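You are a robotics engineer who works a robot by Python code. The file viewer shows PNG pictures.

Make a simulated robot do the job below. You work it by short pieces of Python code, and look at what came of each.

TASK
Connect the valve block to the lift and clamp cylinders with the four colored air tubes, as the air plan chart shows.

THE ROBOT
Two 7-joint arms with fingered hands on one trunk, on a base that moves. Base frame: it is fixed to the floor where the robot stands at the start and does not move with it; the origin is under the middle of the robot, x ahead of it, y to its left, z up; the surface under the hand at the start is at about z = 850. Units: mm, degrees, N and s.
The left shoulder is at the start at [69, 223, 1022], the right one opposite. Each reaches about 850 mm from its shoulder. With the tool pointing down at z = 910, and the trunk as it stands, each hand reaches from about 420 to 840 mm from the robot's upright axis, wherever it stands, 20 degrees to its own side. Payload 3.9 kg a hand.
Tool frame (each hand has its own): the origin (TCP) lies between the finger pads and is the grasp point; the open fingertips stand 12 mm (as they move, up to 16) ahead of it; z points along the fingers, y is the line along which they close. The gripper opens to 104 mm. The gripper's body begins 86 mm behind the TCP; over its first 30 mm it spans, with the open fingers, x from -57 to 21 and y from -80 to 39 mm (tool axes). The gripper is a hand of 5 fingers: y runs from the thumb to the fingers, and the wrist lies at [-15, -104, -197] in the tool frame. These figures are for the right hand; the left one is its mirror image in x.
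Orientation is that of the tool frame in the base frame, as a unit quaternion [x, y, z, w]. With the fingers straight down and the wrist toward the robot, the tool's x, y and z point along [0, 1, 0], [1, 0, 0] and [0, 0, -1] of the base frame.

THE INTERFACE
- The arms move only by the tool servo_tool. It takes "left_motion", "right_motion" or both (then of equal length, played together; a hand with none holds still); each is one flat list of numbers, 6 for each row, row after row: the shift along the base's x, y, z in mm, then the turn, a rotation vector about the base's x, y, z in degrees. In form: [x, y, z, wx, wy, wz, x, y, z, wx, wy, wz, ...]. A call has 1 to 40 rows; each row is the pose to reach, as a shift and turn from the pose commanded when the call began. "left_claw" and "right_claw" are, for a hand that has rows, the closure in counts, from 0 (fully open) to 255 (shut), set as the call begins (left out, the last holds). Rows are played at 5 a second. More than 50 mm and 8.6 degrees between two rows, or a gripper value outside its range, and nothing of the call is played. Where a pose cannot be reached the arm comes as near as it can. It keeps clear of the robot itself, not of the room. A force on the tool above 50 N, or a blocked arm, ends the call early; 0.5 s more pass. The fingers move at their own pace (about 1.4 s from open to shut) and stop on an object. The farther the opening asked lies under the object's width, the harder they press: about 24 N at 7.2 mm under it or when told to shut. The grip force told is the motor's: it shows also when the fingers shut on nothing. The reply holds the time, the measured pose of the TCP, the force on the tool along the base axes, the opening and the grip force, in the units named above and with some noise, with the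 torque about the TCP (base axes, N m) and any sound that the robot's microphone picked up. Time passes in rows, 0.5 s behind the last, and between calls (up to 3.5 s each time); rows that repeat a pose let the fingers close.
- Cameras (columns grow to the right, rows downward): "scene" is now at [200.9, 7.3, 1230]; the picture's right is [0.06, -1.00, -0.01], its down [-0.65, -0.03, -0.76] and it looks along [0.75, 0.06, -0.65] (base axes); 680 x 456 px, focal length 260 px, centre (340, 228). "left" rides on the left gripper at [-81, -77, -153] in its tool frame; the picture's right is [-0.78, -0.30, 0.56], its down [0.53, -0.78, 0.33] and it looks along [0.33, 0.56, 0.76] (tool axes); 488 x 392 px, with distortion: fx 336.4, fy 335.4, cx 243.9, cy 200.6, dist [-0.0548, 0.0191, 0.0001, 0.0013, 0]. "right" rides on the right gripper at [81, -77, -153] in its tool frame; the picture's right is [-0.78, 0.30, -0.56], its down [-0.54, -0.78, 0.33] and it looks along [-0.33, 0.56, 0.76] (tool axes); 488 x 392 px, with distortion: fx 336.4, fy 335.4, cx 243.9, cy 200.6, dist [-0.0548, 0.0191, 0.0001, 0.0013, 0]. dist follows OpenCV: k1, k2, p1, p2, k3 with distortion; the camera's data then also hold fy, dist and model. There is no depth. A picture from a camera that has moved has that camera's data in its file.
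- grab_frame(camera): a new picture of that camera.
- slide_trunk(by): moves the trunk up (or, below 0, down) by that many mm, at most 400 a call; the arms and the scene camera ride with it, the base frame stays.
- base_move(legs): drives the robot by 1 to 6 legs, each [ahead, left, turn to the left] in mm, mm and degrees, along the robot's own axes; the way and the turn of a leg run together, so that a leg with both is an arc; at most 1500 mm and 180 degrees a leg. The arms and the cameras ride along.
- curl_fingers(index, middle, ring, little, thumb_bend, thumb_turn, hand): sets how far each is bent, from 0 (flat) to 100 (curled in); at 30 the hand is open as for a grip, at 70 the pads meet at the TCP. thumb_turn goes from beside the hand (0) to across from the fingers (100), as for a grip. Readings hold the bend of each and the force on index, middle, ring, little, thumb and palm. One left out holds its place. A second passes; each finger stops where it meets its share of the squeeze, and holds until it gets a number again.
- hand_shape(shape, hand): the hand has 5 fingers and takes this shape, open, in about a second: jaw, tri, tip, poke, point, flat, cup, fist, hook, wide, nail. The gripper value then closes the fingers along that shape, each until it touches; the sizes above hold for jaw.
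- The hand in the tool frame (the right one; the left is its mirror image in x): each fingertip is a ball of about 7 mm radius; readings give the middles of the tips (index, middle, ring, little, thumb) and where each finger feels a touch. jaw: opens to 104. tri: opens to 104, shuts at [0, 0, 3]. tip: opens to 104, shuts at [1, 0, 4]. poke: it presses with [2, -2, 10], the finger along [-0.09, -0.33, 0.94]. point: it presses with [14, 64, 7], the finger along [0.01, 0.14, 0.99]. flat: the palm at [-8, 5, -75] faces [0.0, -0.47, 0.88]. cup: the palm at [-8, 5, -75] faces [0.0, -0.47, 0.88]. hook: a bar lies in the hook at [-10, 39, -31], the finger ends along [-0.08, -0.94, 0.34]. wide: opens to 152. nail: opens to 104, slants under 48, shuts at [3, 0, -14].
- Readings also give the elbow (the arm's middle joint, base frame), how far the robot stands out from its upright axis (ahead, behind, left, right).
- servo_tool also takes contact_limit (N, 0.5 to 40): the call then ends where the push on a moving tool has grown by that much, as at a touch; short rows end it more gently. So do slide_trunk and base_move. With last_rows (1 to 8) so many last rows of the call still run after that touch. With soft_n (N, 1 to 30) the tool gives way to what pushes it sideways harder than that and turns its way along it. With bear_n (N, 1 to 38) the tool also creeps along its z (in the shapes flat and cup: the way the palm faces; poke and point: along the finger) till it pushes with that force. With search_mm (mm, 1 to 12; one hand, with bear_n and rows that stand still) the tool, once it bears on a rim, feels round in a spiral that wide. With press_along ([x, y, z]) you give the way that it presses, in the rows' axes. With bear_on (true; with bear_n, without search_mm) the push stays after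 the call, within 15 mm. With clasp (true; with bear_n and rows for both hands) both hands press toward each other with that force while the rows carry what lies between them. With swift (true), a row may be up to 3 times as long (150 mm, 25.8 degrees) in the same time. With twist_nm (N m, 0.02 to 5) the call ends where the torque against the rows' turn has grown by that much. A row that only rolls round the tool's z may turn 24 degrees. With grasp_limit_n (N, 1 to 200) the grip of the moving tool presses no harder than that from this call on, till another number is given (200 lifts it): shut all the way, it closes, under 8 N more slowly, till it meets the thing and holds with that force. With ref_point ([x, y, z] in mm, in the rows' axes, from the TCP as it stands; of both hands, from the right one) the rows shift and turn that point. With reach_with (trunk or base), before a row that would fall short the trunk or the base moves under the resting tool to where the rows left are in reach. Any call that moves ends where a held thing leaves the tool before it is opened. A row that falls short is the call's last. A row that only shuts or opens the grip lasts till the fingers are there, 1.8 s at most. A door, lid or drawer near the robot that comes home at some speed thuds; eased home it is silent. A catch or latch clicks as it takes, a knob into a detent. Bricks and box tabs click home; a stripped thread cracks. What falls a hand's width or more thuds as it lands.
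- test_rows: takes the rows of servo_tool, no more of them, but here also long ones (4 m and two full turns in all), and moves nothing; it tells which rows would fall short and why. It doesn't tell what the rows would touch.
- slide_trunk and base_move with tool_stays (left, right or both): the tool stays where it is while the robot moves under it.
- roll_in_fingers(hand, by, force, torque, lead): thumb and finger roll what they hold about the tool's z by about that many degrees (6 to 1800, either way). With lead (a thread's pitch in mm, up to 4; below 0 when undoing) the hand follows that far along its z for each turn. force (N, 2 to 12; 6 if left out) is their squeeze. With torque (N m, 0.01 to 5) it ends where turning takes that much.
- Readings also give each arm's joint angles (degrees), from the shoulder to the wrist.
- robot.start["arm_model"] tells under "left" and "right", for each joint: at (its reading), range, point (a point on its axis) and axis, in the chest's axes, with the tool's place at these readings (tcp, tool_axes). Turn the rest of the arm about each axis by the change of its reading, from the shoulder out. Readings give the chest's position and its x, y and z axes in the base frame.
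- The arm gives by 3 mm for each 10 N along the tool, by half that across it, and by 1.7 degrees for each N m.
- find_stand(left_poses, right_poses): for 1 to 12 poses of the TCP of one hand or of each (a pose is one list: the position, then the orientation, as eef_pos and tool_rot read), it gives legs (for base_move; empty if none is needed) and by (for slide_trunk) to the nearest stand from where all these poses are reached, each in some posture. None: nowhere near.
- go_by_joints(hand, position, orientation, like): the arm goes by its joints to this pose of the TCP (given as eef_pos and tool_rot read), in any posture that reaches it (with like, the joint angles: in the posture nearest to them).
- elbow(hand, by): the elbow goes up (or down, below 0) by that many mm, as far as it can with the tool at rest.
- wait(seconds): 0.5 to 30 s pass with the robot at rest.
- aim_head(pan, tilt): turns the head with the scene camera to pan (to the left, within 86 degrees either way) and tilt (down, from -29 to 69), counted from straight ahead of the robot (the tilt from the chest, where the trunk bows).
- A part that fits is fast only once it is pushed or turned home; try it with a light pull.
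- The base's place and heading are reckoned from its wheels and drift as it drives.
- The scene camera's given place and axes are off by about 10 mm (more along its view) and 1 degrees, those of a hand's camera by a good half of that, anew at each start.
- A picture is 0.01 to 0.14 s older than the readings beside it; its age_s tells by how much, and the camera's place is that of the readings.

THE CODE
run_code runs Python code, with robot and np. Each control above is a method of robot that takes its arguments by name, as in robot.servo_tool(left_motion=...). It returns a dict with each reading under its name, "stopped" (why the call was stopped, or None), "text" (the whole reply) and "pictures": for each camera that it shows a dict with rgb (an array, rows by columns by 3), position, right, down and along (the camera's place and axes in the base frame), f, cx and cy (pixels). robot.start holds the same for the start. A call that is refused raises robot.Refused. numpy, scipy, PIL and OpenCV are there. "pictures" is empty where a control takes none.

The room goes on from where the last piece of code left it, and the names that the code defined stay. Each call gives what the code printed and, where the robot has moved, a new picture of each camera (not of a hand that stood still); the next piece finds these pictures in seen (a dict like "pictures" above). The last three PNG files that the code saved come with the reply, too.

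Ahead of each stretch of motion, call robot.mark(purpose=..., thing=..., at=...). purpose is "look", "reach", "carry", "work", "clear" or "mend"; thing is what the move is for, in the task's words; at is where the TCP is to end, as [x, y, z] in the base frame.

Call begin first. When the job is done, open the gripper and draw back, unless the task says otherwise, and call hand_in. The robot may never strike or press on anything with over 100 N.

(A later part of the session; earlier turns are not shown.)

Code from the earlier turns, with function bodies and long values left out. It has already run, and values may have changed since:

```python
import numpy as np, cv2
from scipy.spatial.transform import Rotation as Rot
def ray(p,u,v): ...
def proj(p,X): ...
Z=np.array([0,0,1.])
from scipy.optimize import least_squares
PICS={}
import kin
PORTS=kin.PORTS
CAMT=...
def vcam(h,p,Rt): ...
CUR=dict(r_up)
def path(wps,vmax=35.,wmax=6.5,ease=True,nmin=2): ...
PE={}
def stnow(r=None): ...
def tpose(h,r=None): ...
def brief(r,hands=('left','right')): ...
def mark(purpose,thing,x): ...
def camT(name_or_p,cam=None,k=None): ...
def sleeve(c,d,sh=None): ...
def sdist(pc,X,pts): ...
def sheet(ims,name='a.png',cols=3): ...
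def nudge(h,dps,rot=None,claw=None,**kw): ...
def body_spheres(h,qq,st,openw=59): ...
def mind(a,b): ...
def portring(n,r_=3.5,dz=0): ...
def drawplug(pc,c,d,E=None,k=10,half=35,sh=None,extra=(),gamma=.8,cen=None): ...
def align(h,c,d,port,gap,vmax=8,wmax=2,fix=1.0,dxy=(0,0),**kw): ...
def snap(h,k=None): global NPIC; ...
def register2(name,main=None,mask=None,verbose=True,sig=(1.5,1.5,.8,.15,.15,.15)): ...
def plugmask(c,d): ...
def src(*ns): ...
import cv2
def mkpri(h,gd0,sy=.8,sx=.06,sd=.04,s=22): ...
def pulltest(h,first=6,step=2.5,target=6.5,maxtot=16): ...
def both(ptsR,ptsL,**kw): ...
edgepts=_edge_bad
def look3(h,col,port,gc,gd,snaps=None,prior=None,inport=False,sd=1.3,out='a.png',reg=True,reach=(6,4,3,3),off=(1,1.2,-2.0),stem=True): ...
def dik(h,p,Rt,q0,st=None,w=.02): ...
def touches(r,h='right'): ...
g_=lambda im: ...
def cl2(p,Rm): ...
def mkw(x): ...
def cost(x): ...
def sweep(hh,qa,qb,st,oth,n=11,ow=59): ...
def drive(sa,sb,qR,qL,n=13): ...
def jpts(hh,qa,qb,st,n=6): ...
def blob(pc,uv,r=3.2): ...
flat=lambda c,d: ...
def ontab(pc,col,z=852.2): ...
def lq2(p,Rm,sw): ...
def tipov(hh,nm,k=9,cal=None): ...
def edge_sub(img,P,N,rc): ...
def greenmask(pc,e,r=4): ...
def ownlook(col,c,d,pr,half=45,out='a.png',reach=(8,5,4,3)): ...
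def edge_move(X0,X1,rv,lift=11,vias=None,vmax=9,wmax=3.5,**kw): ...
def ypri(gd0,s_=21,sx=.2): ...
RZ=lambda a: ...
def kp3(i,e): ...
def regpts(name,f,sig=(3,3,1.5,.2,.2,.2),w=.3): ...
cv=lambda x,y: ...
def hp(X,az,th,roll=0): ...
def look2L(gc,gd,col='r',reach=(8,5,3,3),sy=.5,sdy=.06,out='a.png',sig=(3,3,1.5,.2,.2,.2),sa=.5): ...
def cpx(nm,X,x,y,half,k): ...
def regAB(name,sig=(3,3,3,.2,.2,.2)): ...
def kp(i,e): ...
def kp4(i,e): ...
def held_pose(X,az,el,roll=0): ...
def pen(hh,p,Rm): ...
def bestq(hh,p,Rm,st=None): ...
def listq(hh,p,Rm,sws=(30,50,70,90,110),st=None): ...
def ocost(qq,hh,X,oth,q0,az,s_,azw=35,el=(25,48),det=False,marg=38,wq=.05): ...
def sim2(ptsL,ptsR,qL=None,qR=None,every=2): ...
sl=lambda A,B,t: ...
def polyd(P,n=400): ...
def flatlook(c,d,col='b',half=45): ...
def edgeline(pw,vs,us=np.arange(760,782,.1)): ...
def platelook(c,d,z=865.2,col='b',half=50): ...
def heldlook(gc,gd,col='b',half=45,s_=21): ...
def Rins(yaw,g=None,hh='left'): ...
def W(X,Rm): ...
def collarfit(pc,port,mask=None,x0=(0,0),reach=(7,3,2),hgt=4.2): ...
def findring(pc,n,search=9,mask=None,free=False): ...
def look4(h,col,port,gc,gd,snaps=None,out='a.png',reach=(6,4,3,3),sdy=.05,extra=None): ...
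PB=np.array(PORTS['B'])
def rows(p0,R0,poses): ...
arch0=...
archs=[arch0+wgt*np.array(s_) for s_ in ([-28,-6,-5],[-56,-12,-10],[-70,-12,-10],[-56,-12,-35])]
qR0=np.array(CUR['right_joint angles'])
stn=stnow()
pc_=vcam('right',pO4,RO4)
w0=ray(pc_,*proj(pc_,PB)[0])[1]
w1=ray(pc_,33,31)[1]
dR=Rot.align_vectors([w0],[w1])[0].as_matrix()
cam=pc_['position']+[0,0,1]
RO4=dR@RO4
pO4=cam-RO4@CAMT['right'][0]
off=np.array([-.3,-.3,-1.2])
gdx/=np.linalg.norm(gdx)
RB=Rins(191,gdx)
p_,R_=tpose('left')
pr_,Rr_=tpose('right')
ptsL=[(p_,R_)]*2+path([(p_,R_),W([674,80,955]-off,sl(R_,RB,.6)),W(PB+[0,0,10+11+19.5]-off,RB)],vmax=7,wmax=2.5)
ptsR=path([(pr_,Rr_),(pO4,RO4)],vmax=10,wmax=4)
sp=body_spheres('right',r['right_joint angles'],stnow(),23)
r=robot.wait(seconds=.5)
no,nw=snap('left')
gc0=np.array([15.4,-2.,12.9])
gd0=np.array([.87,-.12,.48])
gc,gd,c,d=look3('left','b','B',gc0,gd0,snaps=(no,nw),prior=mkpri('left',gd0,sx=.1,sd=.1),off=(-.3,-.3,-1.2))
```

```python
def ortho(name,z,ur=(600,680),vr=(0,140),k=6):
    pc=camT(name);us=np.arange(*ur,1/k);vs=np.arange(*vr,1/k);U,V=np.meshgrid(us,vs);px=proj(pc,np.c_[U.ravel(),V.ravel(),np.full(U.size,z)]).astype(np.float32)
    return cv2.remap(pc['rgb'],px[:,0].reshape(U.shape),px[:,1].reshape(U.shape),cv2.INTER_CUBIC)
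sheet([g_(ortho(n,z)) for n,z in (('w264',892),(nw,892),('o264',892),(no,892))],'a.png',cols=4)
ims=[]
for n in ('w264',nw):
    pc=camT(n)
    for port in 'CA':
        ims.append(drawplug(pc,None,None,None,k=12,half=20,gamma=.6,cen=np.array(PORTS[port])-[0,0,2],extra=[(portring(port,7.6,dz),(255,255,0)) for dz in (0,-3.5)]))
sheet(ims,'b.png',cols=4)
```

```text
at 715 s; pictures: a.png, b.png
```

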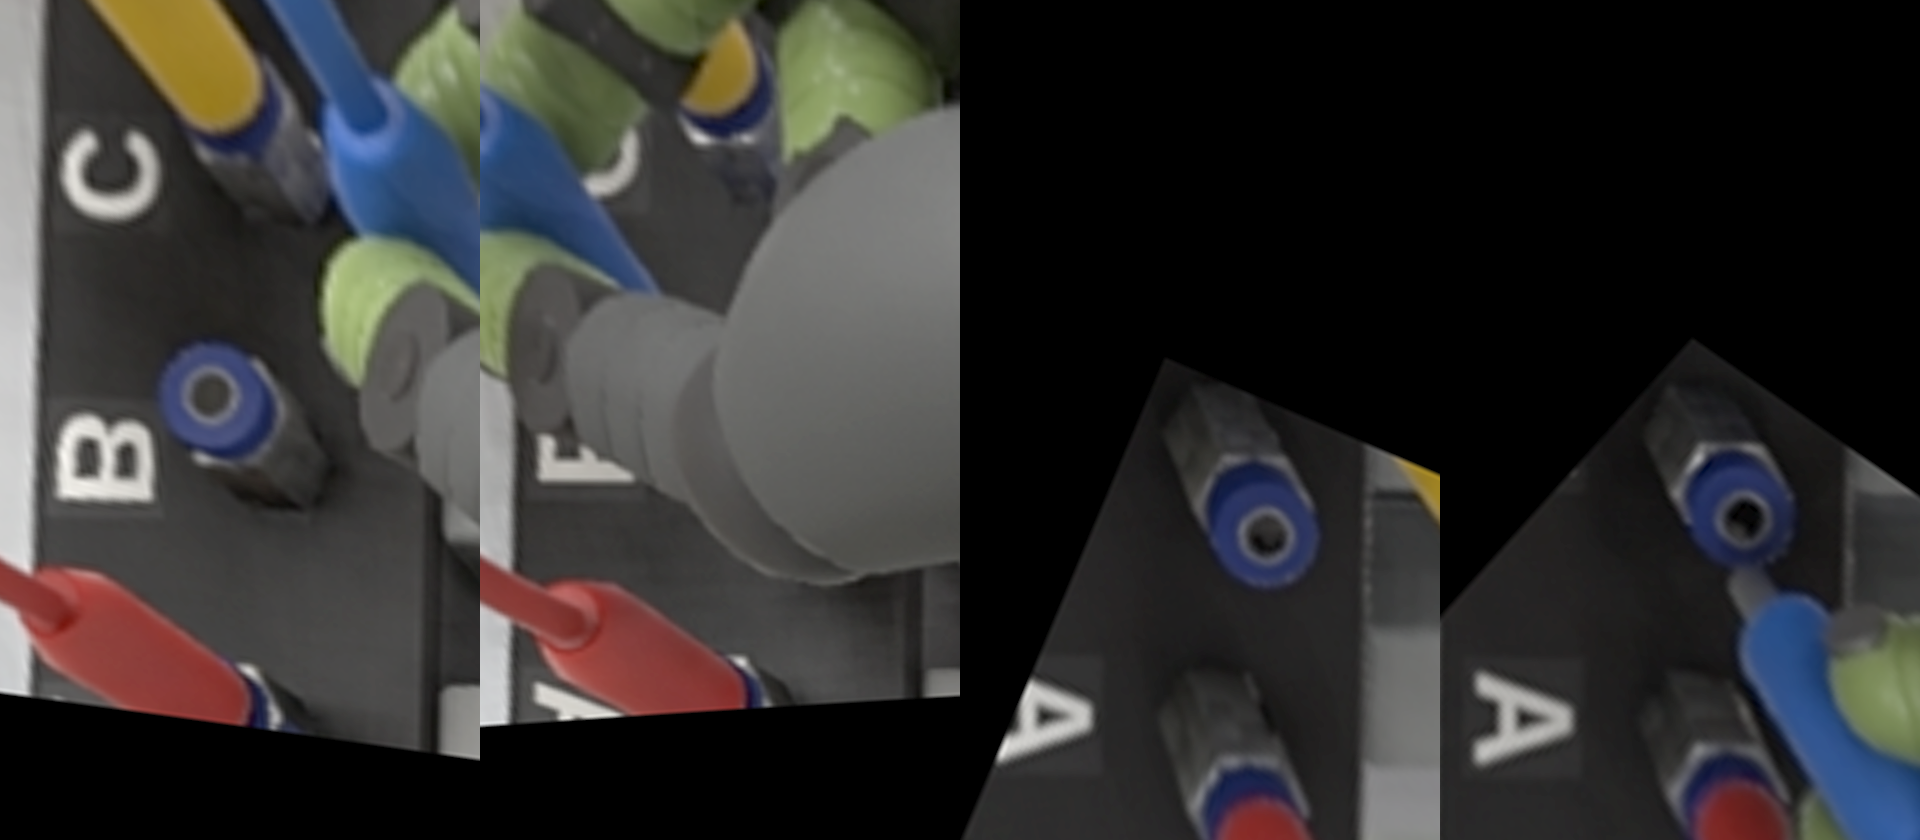

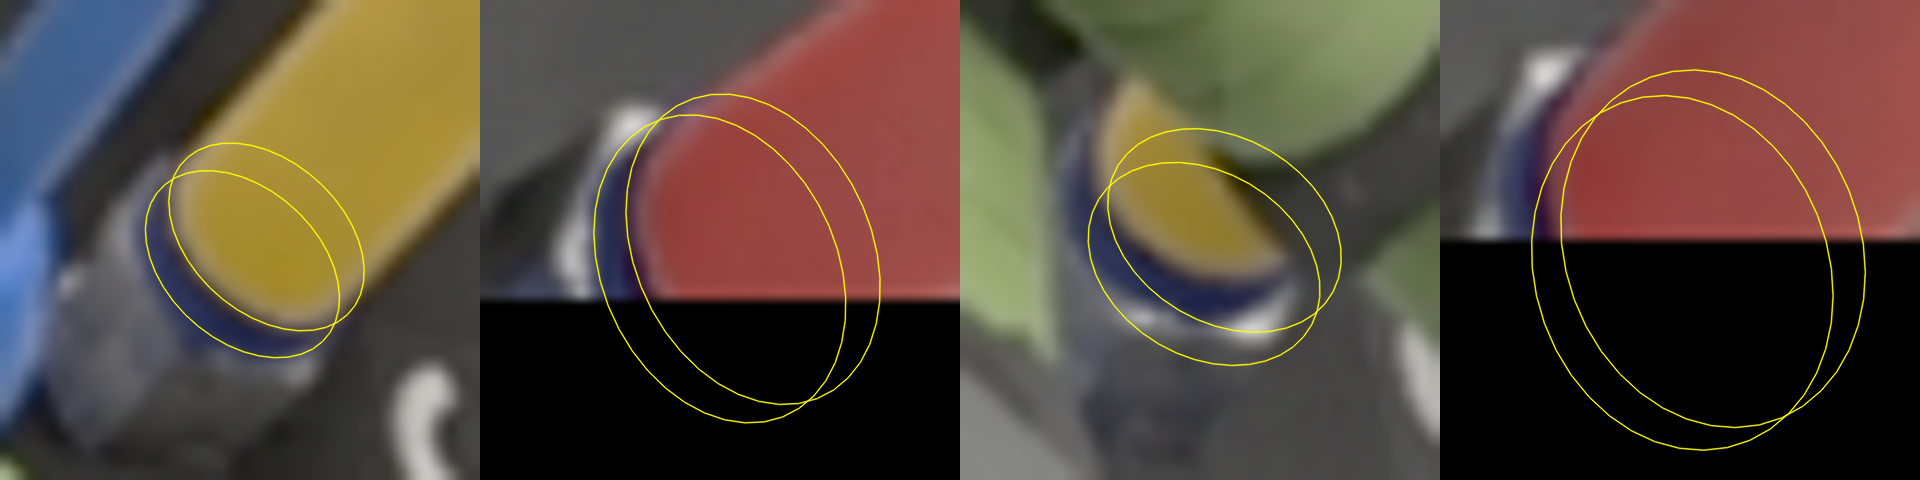

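```python
def sleeveshift(pc,port,col,x0=(0,0),maxs=9):
    P_=np.array(PORTS[port]);x=np.array(x0,float);dist=(P_-pc['position'])@pc['along']
    for rc in (6,3,2):
        sh3=(pc['right']*x[0]+pc['down']*x[1])*dist/pc['f'];c_=P_+sh3
        E=edgepts(pc,col,c_,-Z,rc);E=E[greenmask(pc,E,1)&(E[:,1]<388)]
        a_,b_=proj(pc,np.array([c_,c_+26*Z]));t=(E-a_)@(b_-a_)/((b_-a_)@(b_-a_));E=E[t<maxs/26]
        if len(E)<8: return None
        X=sleeve(P_,-Z);x=least_squares(lambda x:sdist(pc,X,E-x)+.25,x,loss='soft_l1',f_scale=.3).x
    return x,E,np.median(abs(sdist(pc,X,E-x)+.25))
for n in ('w264',nw):
    if n==nw: PE[n]=np.zeros(6)
    pc=camT(n)
    for port,col in (('C','y'),('A','r')):
        o=sleeveshift(pc,port,col,x0=(0,0) if n=='w264' else (-2,-3.5));print(n,port,None if o is None else (o[0].round(2).tolist(),len(o[1]),round(o[2],2)))
# letter B: lower corners of its straight stroke, from the ortho pictures
def edgepos(name,z):
    im=ortho(name,z,k=10).astype(float).mean(2);out=[]
    prof=im[780:880,110:200].mean(1);out.append(78+np.argmin(np.gradient(prof))/10)      # v of the stroke's outer side
    prof=im[795:815,60:130].mean(0) if name!='w264' else im[815:830,60:130].mean(0);out.append(606+np.argmax(np.gradient(prof))/10)
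    prof=im[870:940,20:100].mean(0);out.append(602+np.argmin(np.gradient(prof))/10);return out
for z in (886,889,892): print(z,edgepos('w264',z),edgepos(nw,z))
```

```text
w264 C ([-0.71, 0.41], 27, np.float64(0.14))
w264 A ([-0.49, 0.33], 11, np.float64(0.16))
w266 C ([-2.05, -3.56], 18, np.float64(0.1))
w266 A ([-2.56, -3.67], 10, np.float64(0.16))
886 [np.float64(80.0), np.float64(607.9), np.float64(602.0)] [np.float64(78.2), np.float64(608.8), np.float64(602.0)]
889 [np.float64(81.5), np.float64(610.8), np.float64(603.1)] [np.float64(78.8), np.float64(606.0), np.float64(603.3)]
892 [np.float64(83.0), np.float64(609.5), np.float64(605.4)] [np.float64(80.2), np.float64(609.8), np.float64(605.2)]
at 715 s; pictures: none, as the robot has not moved
```

```python
_register2=register2;BIAS=np.array([-.6,.37]);LASTSH=np.array([-2.2,-3.6])
def register2(name,main=None,mask=None,verbose=True,sig=(1.5,1.5,.8,.15,.15,.15)):
    global LASTSH
    if PICS[name][0]=='left' and main=='B':
        PE[name]=np.zeros(6);pc=camT(name);o=[sleeveshift(pc,p_,c_,x0=LASTSH) for p_,c_ in (('C','y'),('A','r'))];o=[x for x in o if x is not None and x[2]<.25]
        if not o: print(name,'!! not registered');return
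        shf=np.average([x[0] for x in o],0,[len(x[1])**2 for x in o]);LASTSH=shf;print('sleeve shifts',[(x[0].round(2).tolist(),len(x[1])) for x in o],end=' ')
        regpts(name,{'B':proj(pc,PB)[0]+shf-BIAS},sig=(1.5,1.5,.8,.15,.15,.15),w=.1);return
    return _register2(name,main,mask,verbose,sig)
gc,gd,c,d=look4('left','b','B',gc,gd,snaps=(no,nw),sdy=.1)
```

```text
o266 pe [0.04, 0.79, 0.11, -0.04, 0.01, -0.02] {'B': [0.0, 0.0]}
sleeve shifts [([-2.05, -3.56], 18), ([-2.56, -3.67], 10)] w266 [0.89, 2.28, -0.1, -0.05, 0.03, -0.01] [[0.0, 0.0]]
in hand [15.1 -2.1 15.3] [0.845, -0.136, 0.517] a 31.5 [(52, -0.15, 0.1), (36, -0.05, 0.13)] tcp-read [ 0.2  1.9 -0.7] 
front [642.   76.6 927.2] dir [-0.069, 0.062, -0.996] tilt 5.3 tip - port [-3.01, 2.39, 9.24]
outward of index 1.2, of thumb 1.7; pinch 21.0 behind the front
stem sides [-3.3  2.9] width 6.2 mid -0.20 along n [ 0.8 -0.5 -0.1] | end -0.10 along [-0.4 -0.6 -0.7]
stem sides [-4.  1.] width 5.0 mid -1.50 along n [-0.8  0.6  0.1] | end 1.90 along [ 0.4  0.7 -0.6]
at 715 s; pictures: a.png
```

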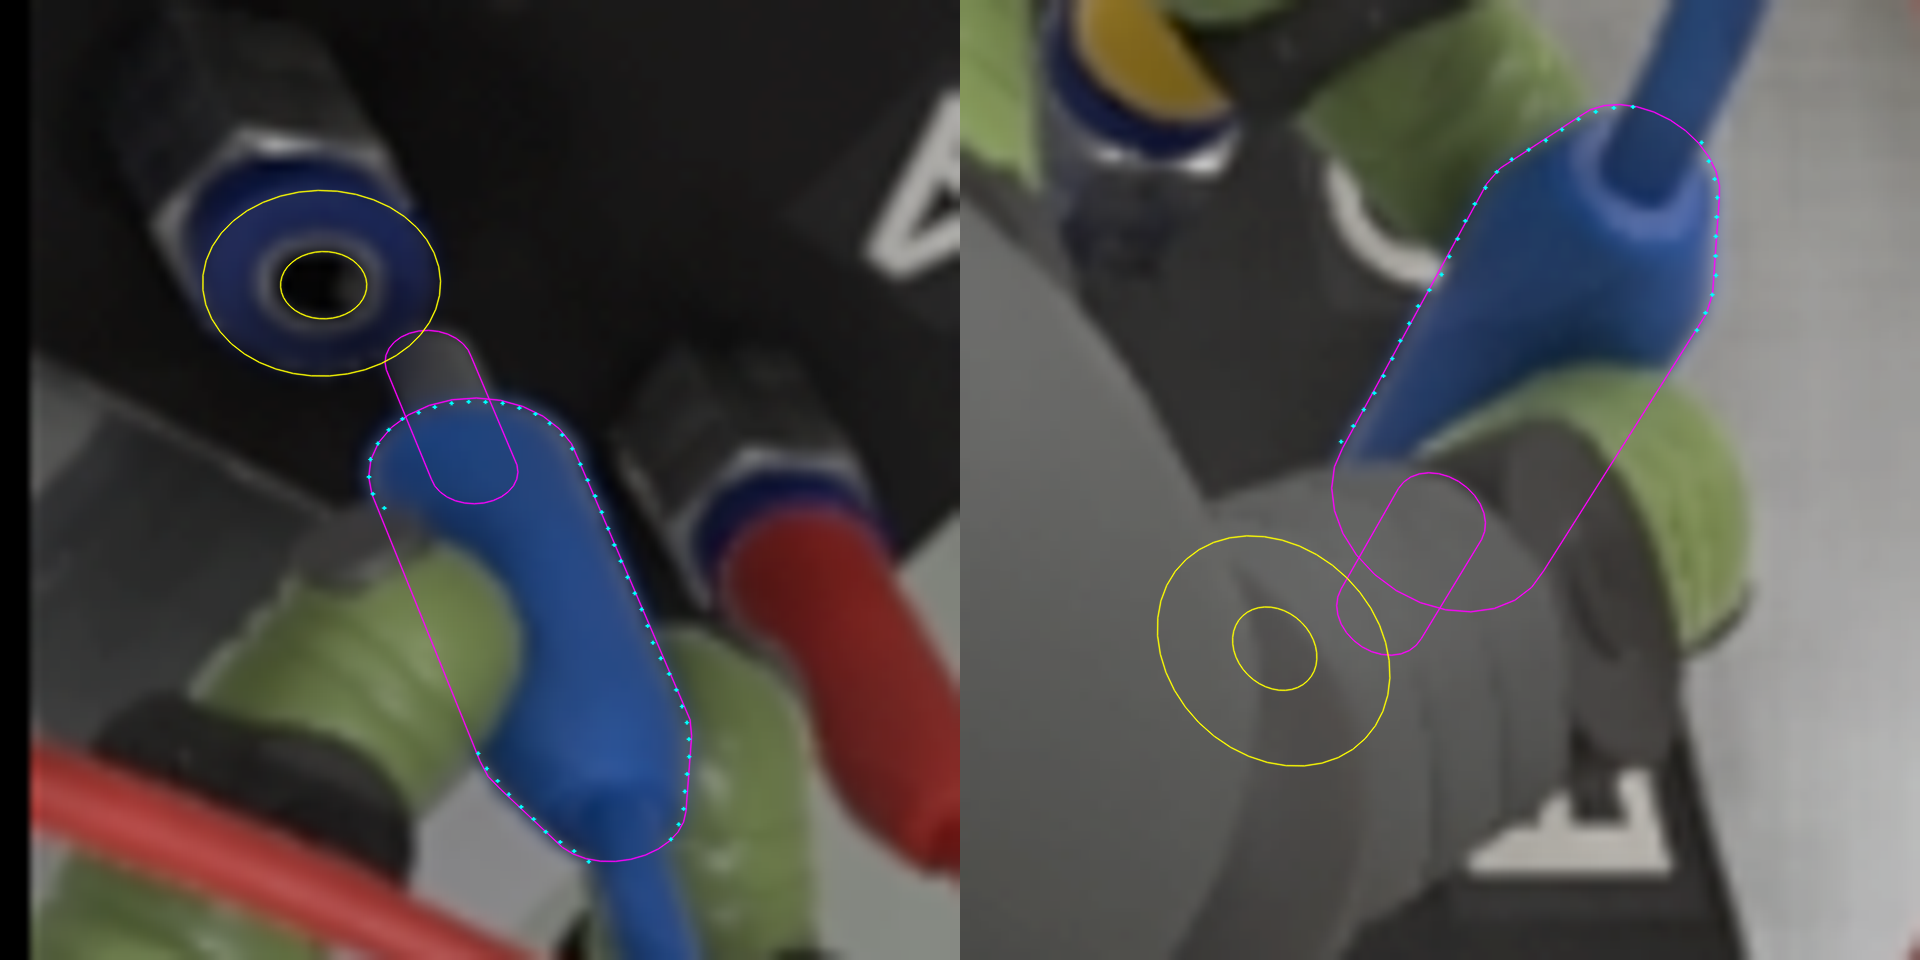

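```python
cN,dN=align('left',c+[-.1,.05,0],d,'B',2.6,vmax=4,wmax=2,fix=.95)
print(CUR['left_fingertips'],touches(CUR,'left'))
gc,gd,c,d=look4('left','b','B',gc,gd,sdy=.1)
```

```text
t 716.3 stopped: None | trunk [-384.0, 7.0] chest [ 131.5  -47.6 1272. ]
left T [649.3  75.8 943.3] F(t) [ 0.6  0.3 -0.4] Tq [-0.01, 0.01, -0.02] w 8.3 gf 11.2 ff [10.7, 0.0, 0.0, 0.0, 10.7, 0.1] 
    q [32.6, 64.1, -50.1, 53.7, 144.6, -97.7, -55.3] sw 93 clear 96
  >> left_touch : [[-2.0, 6.9, 4.0], None, None, None, [-2.4, -6.9, 2.3]]
  >> left joints allow a turn about the tool's z of : [20.0, -190.0]
[[-1.7, 11.6, 3.9], [8.7, -2.5, -58.0], [25.0, -3.9, -65.3], [36.7, -5.2, -71.3], [-2.5, -11.6, 2.8]] [[[-2.0, 6.9, 4.0], None, None, None, [-2.4, -6.9, 2.3]]]
o267 pe [0.02, 0.92, 0.12, -0.04, 0.01, -0.02] {'B': [0.0, 0.0]}
sleeve shifts [([-1.08, -2.45], 10), ([-0.77, -3.26], 10)] w267 [0.19, 1.81, -0.1, -0.05, 0.01, -0.0] [[0.0, 0.0]]
in hand [14.6 -2.1 15.2] [0.837, -0.129, 0.531] a 32.4 [(48, -0.21, 0.11), (36, -0.08, 0.07)] tcp-read [ 0.4  0.3 -1.1] 
front [644.5  74.6 921.6] dir [-0.015, -0.004, -1.0] tilt 0.9 tip - port [0.09, -0.3, 3.58]
outward of index 1.0, of thumb 1.5; pinch 20.6 behind the front
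stem sides [-3.1  3.1] width 6.2 mid -0.00 along n [ 0.9 -0.5 -0. ] | end 2.30 along [-0.4 -0.6 -0.7]
stem sides [-4.9  5.5] width 10.4 mid 0.30 along n [-0.8  0.6  0. ] | end 2.50 along [ 0.5  0.6 -0.6]
at 717 s; pictures: scene, left, a.png
```

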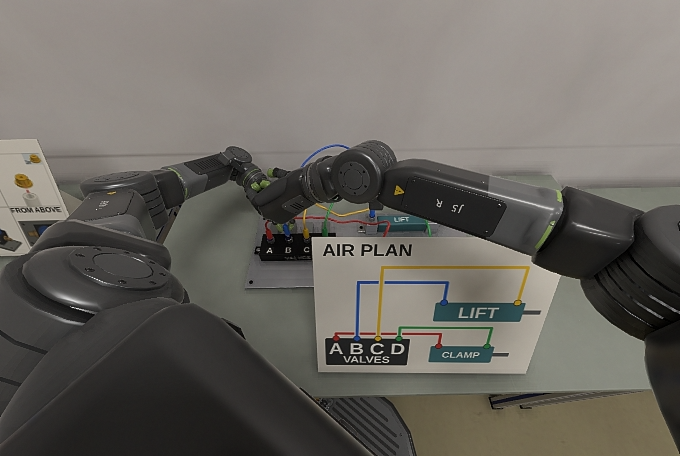

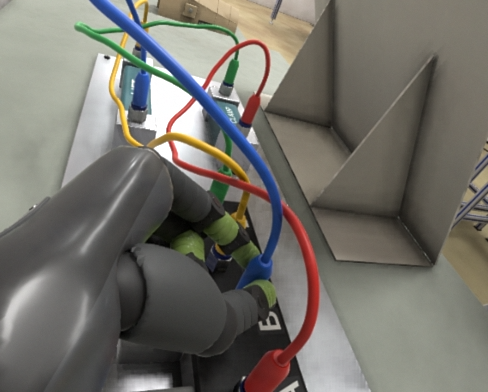

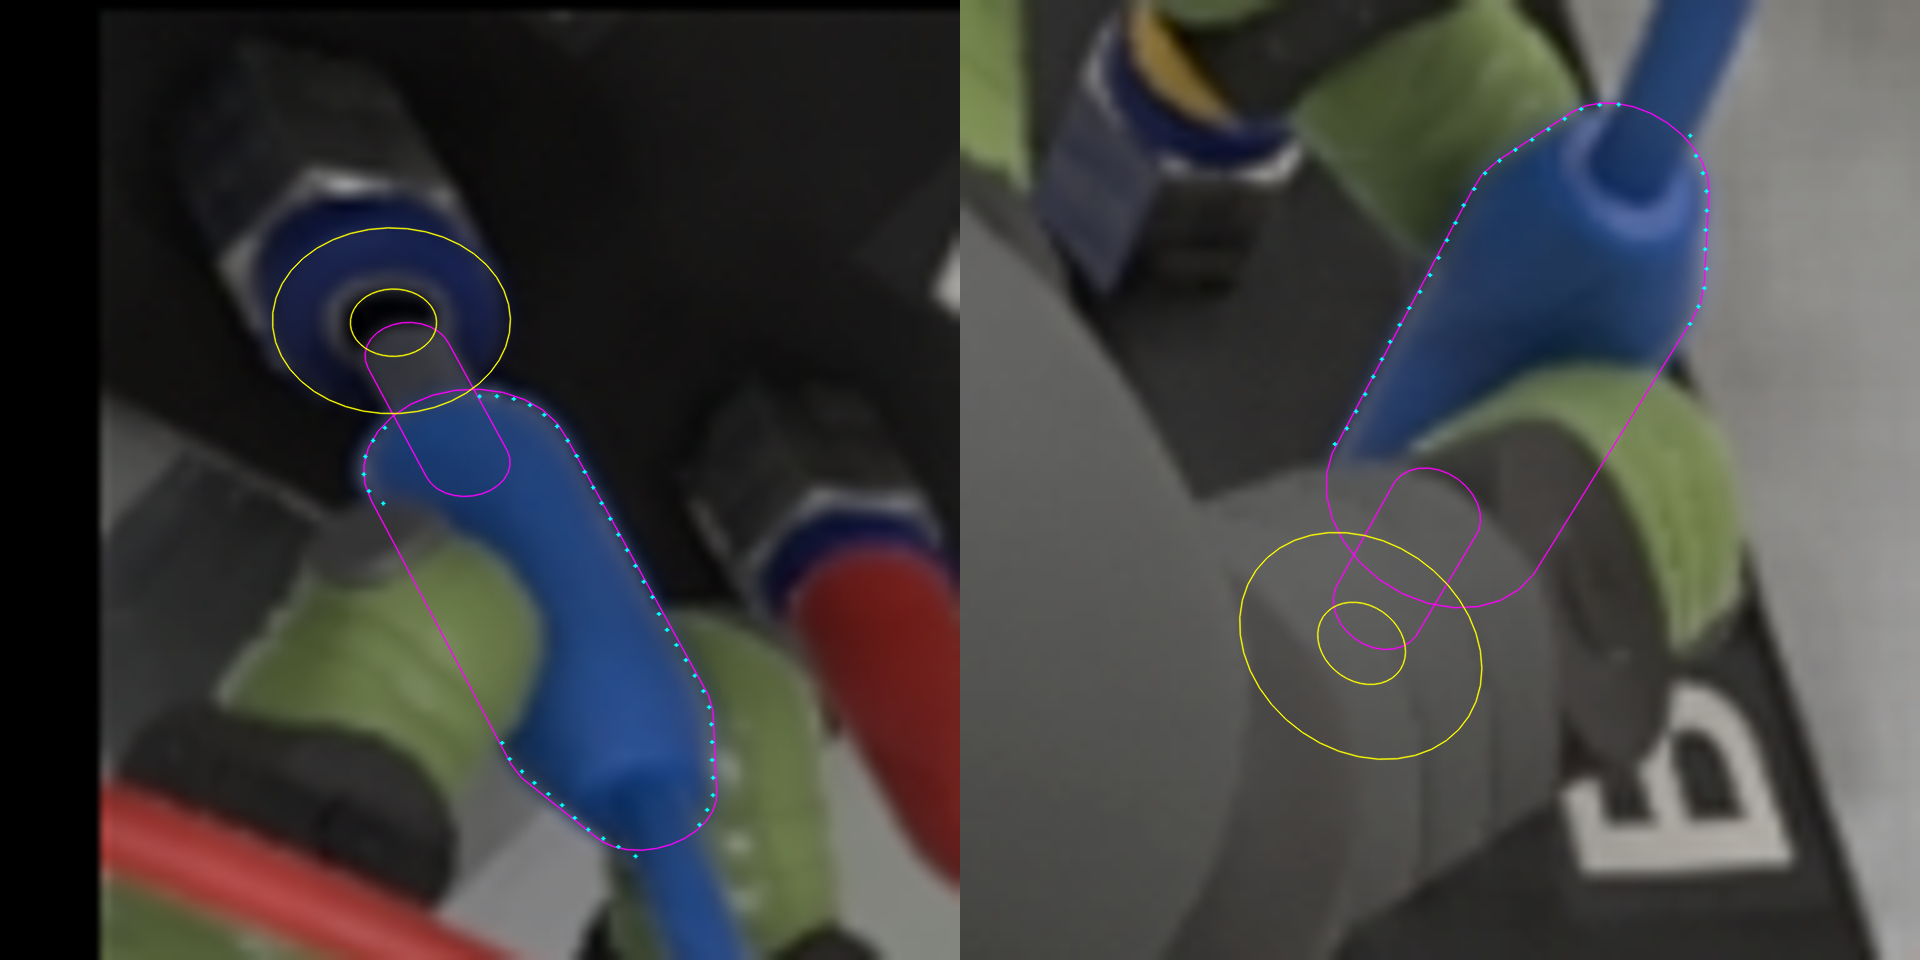

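```python
mark('work','blue air tube: push into valve port B',PB+[0,0,21])
z0=tpose('left')[0][2]
r=nudge('left',[[-.05,.3,-z] for z in (1.5,3,4.5,6,7.5,9,10.5,12)],contact_limit=5)
print('sank',z0-tpose('left')[0][2],r['left_fingertips'],touches(r,'left'))
gc,gd,c,d=look4('left','b','B',gc,gd,sdy=.1)
```

```text
t 718.7 stopped: stopped in row 8 (left hand): the force on the tool changed by as much as was asked; the commanded pose now lies on the row's line, as far along as the tool got | trunk [-387.0, 5.0] chest [ 131.7  -47.6 1272. ]
left T [648.5  74.7 934.5] F(t) [ 0.7 -0.3  0.3] Tq [0.03, 0.03, 0.0] w 8.9 gf 11.8 ff [11.4, 0.1, 0.1, 0.1, 11.4, 0.1] 
    q [32.4, 63.0, -50.1, 52.1, 143.9, -98.0, -56.2] sw 93 clear 96
  >> left_touch : [[-2.4, 6.9, 4.6], None, None, None, [-2.4, -6.9, 2.2]]
  >> left joints allow a turn about the tool's z of : [20.0, -190.0]
  >> stopped in row 8 (left hand) : the force on the tool changed by as much as was asked; the commanded pose now lies on the row's line, as far along as the tool got
sank 8.799999999999955 [[-1.7, 11.6, 3.9], [8.7, -2.6, -58.8], [25.0, -3.9, -65.3], [36.7, -5.2, -71.3], [-2.5, -11.6, 2.8]] [[[-2.4, 6.9, 4.6], None, None, None, [-2.4, -6.9, 2.2]]]
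o268 pe [0.03, 1.12, 0.14, -0.05, 0.01, -0.02] {'B': [0.0, 0.0]}
sleeve shifts [([0.68, -3.02], 15)] w268 [-0.68, 1.88, -0.1, -0.05, -0.02, 0.01] [[-0.0, 0.0]]
in hand [14.6 -1.9 15.5] [0.831, -0.125, 0.543] a 33.2 [(36, -0.17, 0.09), (36, 0.08, 0.05)] tcp-read [ 1.2  1.  -0.9] 
front [644.3  74.1 913. ] dir [-0.028, -0.01, -1.0] tilt 1.7 tip - port [-0.25, -0.9, -5.04]
outward of index 1.0, of thumb 1.5; pinch 20.6 behind the front
at 719 s; pictures: scene, left, a.png
```

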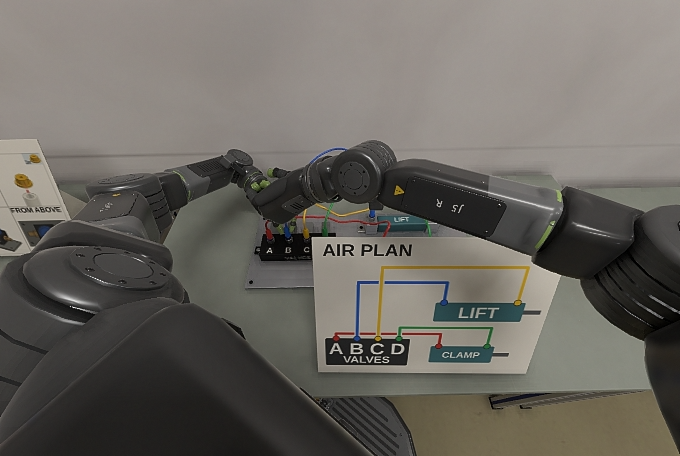

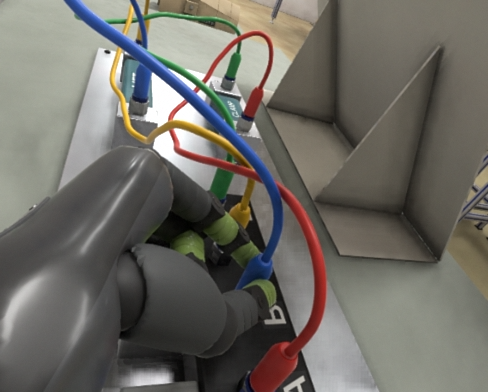

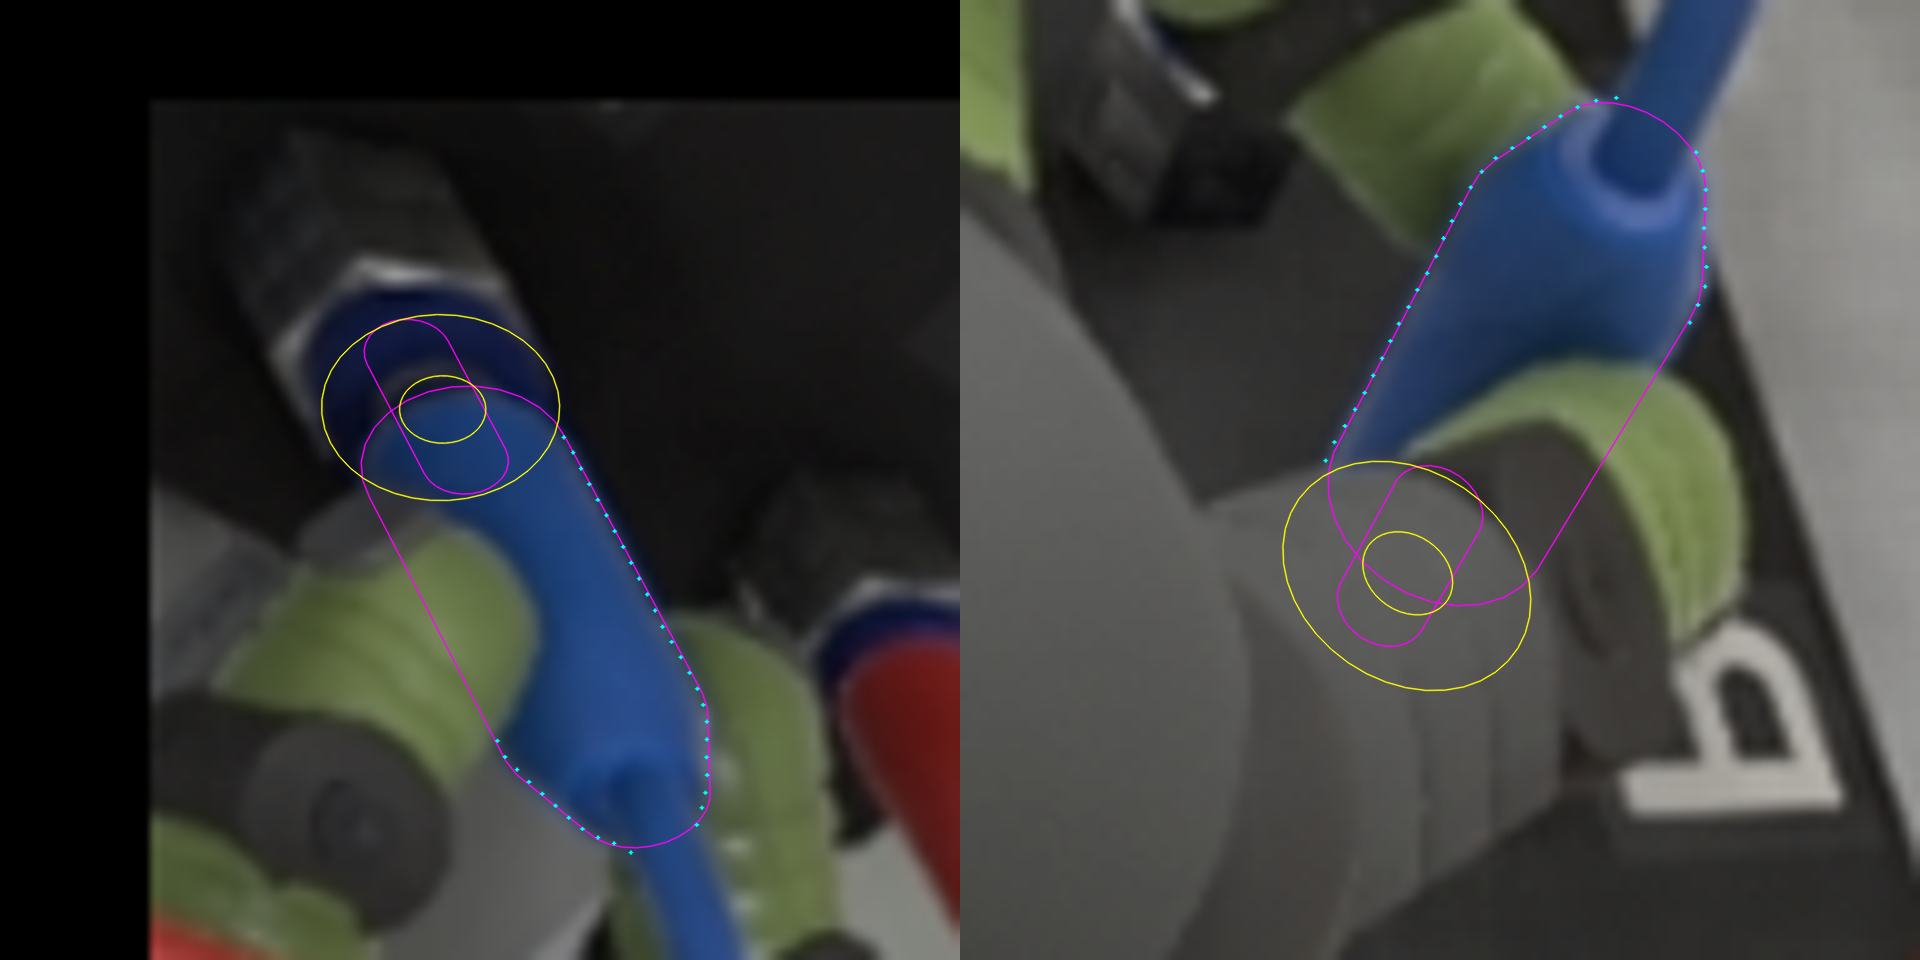

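```python
r=nudge('left',[[0,0,-.5],[-.2,0,-2]]+[[-.3,0,-z] for z in (3.5,5,6.5,8,9.5,11,12.5,13,13)],grasp_limit_n=200,claw=255)
print('sank',z0-tpose('left')[0][2],r['left_fingertips'],touches(r,'left'),r.get('heard'))
gc,gd,c,d=look4('left','b','B',gc,gd,sdy=.1)
```

```text
t 721.1 stopped: None | trunk [-387.0, 5.0] chest [ 129.5  -47.9 1271.3]
left T [649.5  74.7 928.8] F(t) [-0.1 -0.2 16.1] Tq [-0.09, 0.05, -0.01] w 6.8 gf 23.3 ff [24.0, 0.0, 0.0, 0.0, 24.7, 0.0] 
    q [32.9, 61.3, -50.0, 49.1, 143.3, -99.4, -57.4] sw 92 clear 96
  >> left_touch : [[-0.9, 7.2, 3.7], None, None, None, [-2.8, -6.1, 2.4]]
  >> left joints allow a turn about the tool's z of : [20.0, -190.0]
sank 14.5 [[-0.1, 10.9, 3.3], [8.4, -2.3, -59.6], [25.0, -3.9, -65.3], [36.7, -5.2, -71.3], [-3.8, -10.8, 1.9]] [[[-0.9, 7.2, 3.7], None, None, None, [-2.8, -6.1, 2.4]]] None
o269 pe [-0.02, 0.85, 0.11, -0.04, 0.01, -0.02] {'B': [-0.0, 0.0]}
sleeve shifts [([-1.39, -4.07], 20)] w269 [0.43, 2.47, -0.1, -0.05, 0.01, -0.0] [[0.0, 0.0]]
in hand [12.2 -0.2 16.8] [0.803, -0.13, 0.581] a 35.9 [(33, -0.1, 0.1), (36, 0.18, 0.08)] tcp-read [1.8 1.2 0.7] 
front [643.7  72.2 910.6] dir [-0.08, -0.022, -0.997] tilt 4.7 tip - port [-1.4, -2.92, -7.45]
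outward of index 3.9, of thumb 2.9; pinch 19.7 behind the front
at 721 s; pictures: scene, left, a.png
```

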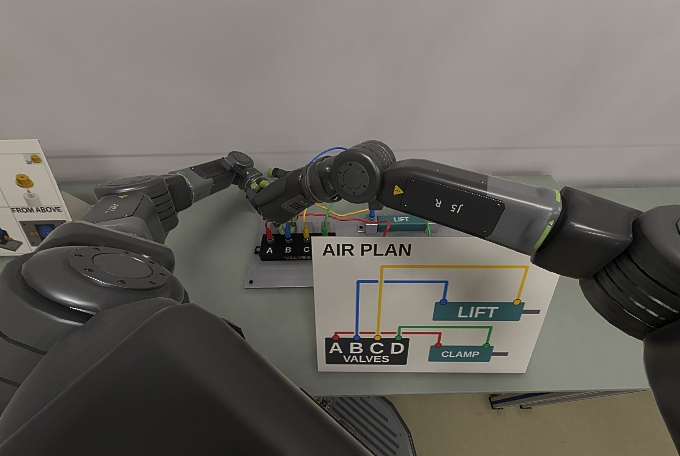

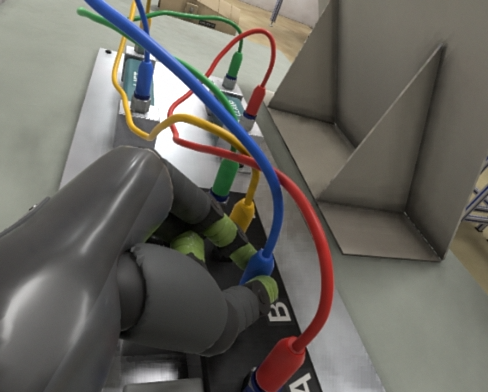

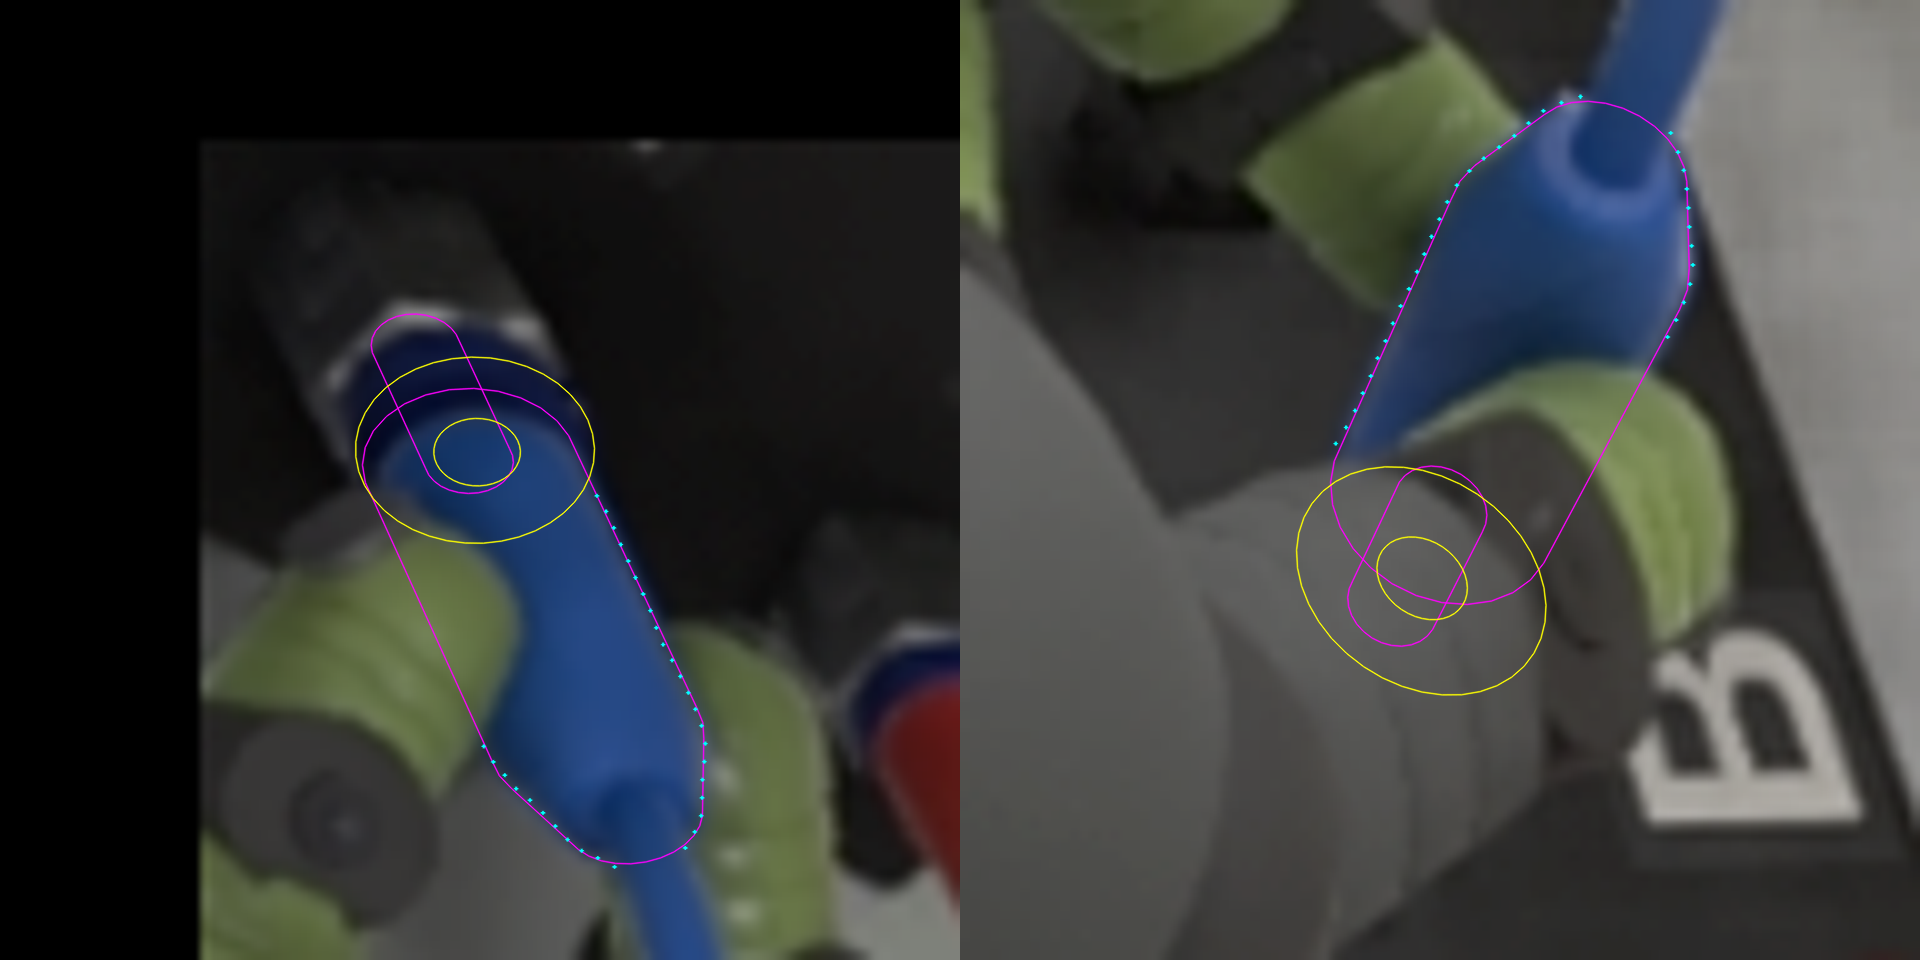

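```python
r=nudge('left',[[-.5,.2,-1.5],[-.9,.3,-3]]+[[-1.2,.3,-z] for z in (4.5,6,7.5,9,10)],contact_limit=10)
print('sank',z0-tpose('left')[0][2],r['left_fingertips'],touches(r,'left'),r.get('heard'))
no,nw=snap('left');register2(no,'B',plugmask(PB,-Z))
sheet([drawplug(camT(no),PB-[0,0,.3],-Z,None,k=12,half=38,gamma=.6,extra=[(portring('B',8),(255,255,0))]),cv2.resize(g_(PICS[nw][2]['rgb'])[200:330,190:320],None,fx=7,fy=7,interpolation=cv2.INTER_CUBIC)],'a.png')
```

```text
t 722.9 stopped: None | trunk [-387.0, 5.0] chest [ 129.7  -47.5 1271.3]
left T [649.2  75.1 920.7] F(t) [ 3.   1.6 18.7] Tq [-0.16, 0.04, -0.05] w 7.3 gf 24.1 ff [24.9, 0.0, 0.0, 0.0, 27.5, 0.0] 
    q [32.9, 60.1, -49.9, 47.1, 142.6, -99.9, -58.7] sw 92 clear 93
  >> left_touch : [[-2.5, 7.0, 3.4], None, None, None, [-8.0, -4.9, 2.7]]
  >> left joints allow a turn about the tool's z of : [10.0, -190.0]
  >> heard : snap
sank 22.59999999999991 [[-0.1, 10.9, 3.3], [8.4, -2.3, -59.6], [25.0, -3.9, -65.3], [36.7, -5.2, -71.3], [-8.1, -9.7, 2.4]] [[[-2.5, 7.0, 3.4], None, None, None, [-8.0, -4.9, 2.7]]] snap
o270 no ports
at 723 s; pictures: scene, left, a.png
```

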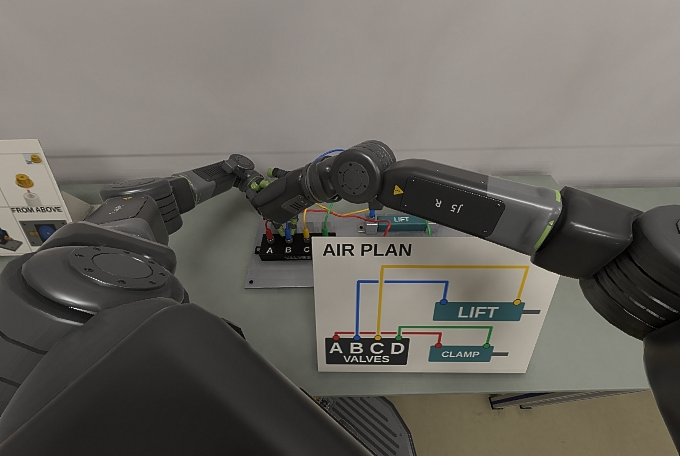

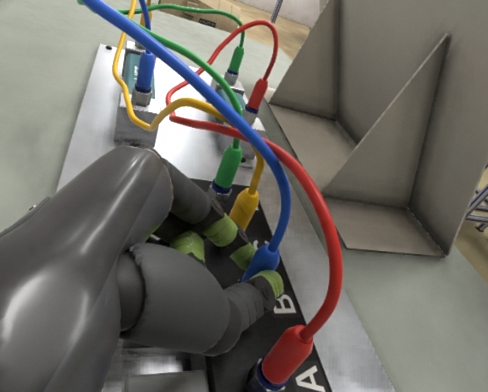

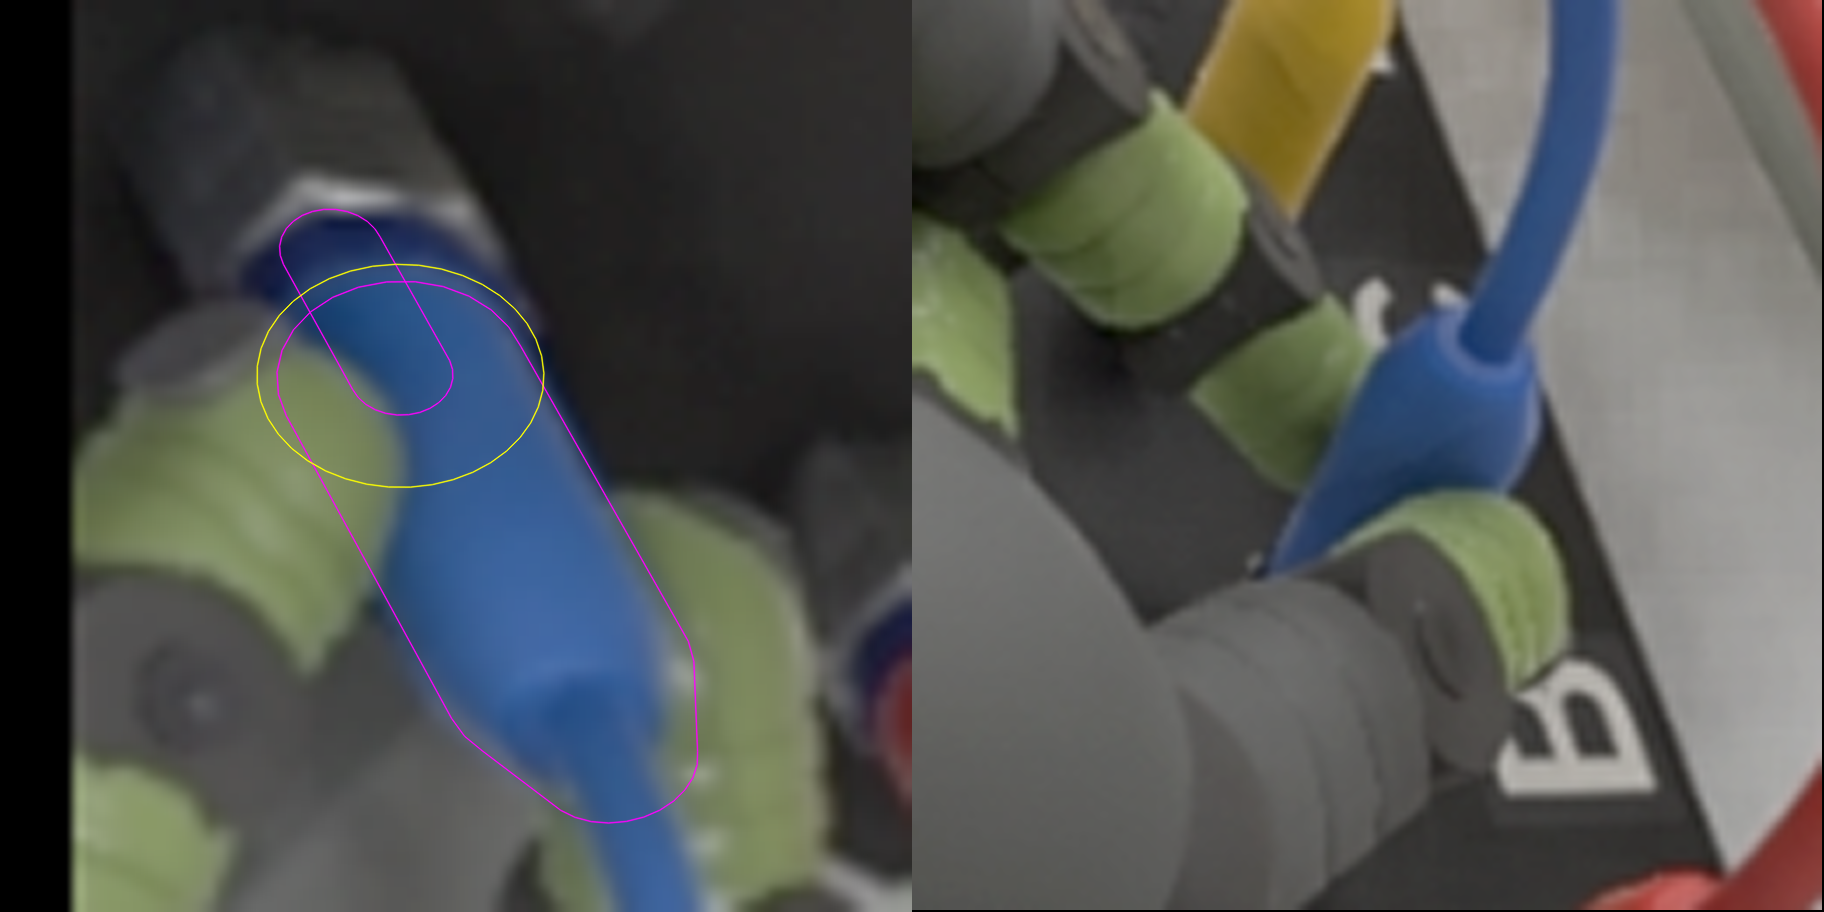

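```python
mark('work','blue air tube: check pull at valve port B',PB+[0,0,22])
r=nudge('left',[[.3,0,4],[.6,0,8],[.8,0,12],[.8,0,14],[.8,0,14]],grasp_limit_n=15)
r=pulltest('left',first=3,step=2,target=6,maxtot=11)
no,nw=snap('left');register2(no,'B',plugmask(PB,-Z))
sheet([drawplug(camT(no),PB-[0,0,.3],-Z,None,k=12,half=38,gamma=.6,extra=[(portring('B',8),(255,255,0))]),cv2.resize(g_(PICS[nw][2]['rgb'])[200:330,190:320],None,fx=7,fy=7,interpolation=cv2.INTER_CUBIC)],'a.png')
```

```text
t 724.4 stopped: None | trunk [-387.0, 5.0] chest [ 132.1  -45.6 1271.9]
left T [648.8  74.9 923.3] F(t) [ 2.6  1.5 -5.3] Tq [0.08, -0.02, -0.02] w 7.2 gf 15.2 ff [15.2, 0.0, 0.0, 0.1, 15.9, 0.0] 
    q [31.8, 61.9, -49.5, 50.7, 142.8, -98.1, -57.0] sw 93 clear 97
  >> left_touch : [[-5.0, 6.9, 5.5], None, None, None, [-4.6, -6.5, 2.5]]
  >> left joints allow a turn about the tool's z of : [20.0, -190.0]
up 3 rose 3.1 F [ 0.5  0.3 -9.5] [0.3, 0.5, -9.5] None [-1.8, 10.5, 4.2] [-4.8, -9.6, 2.6]
o271 no ports
at 725 s; pictures: scene, left, a.png
```

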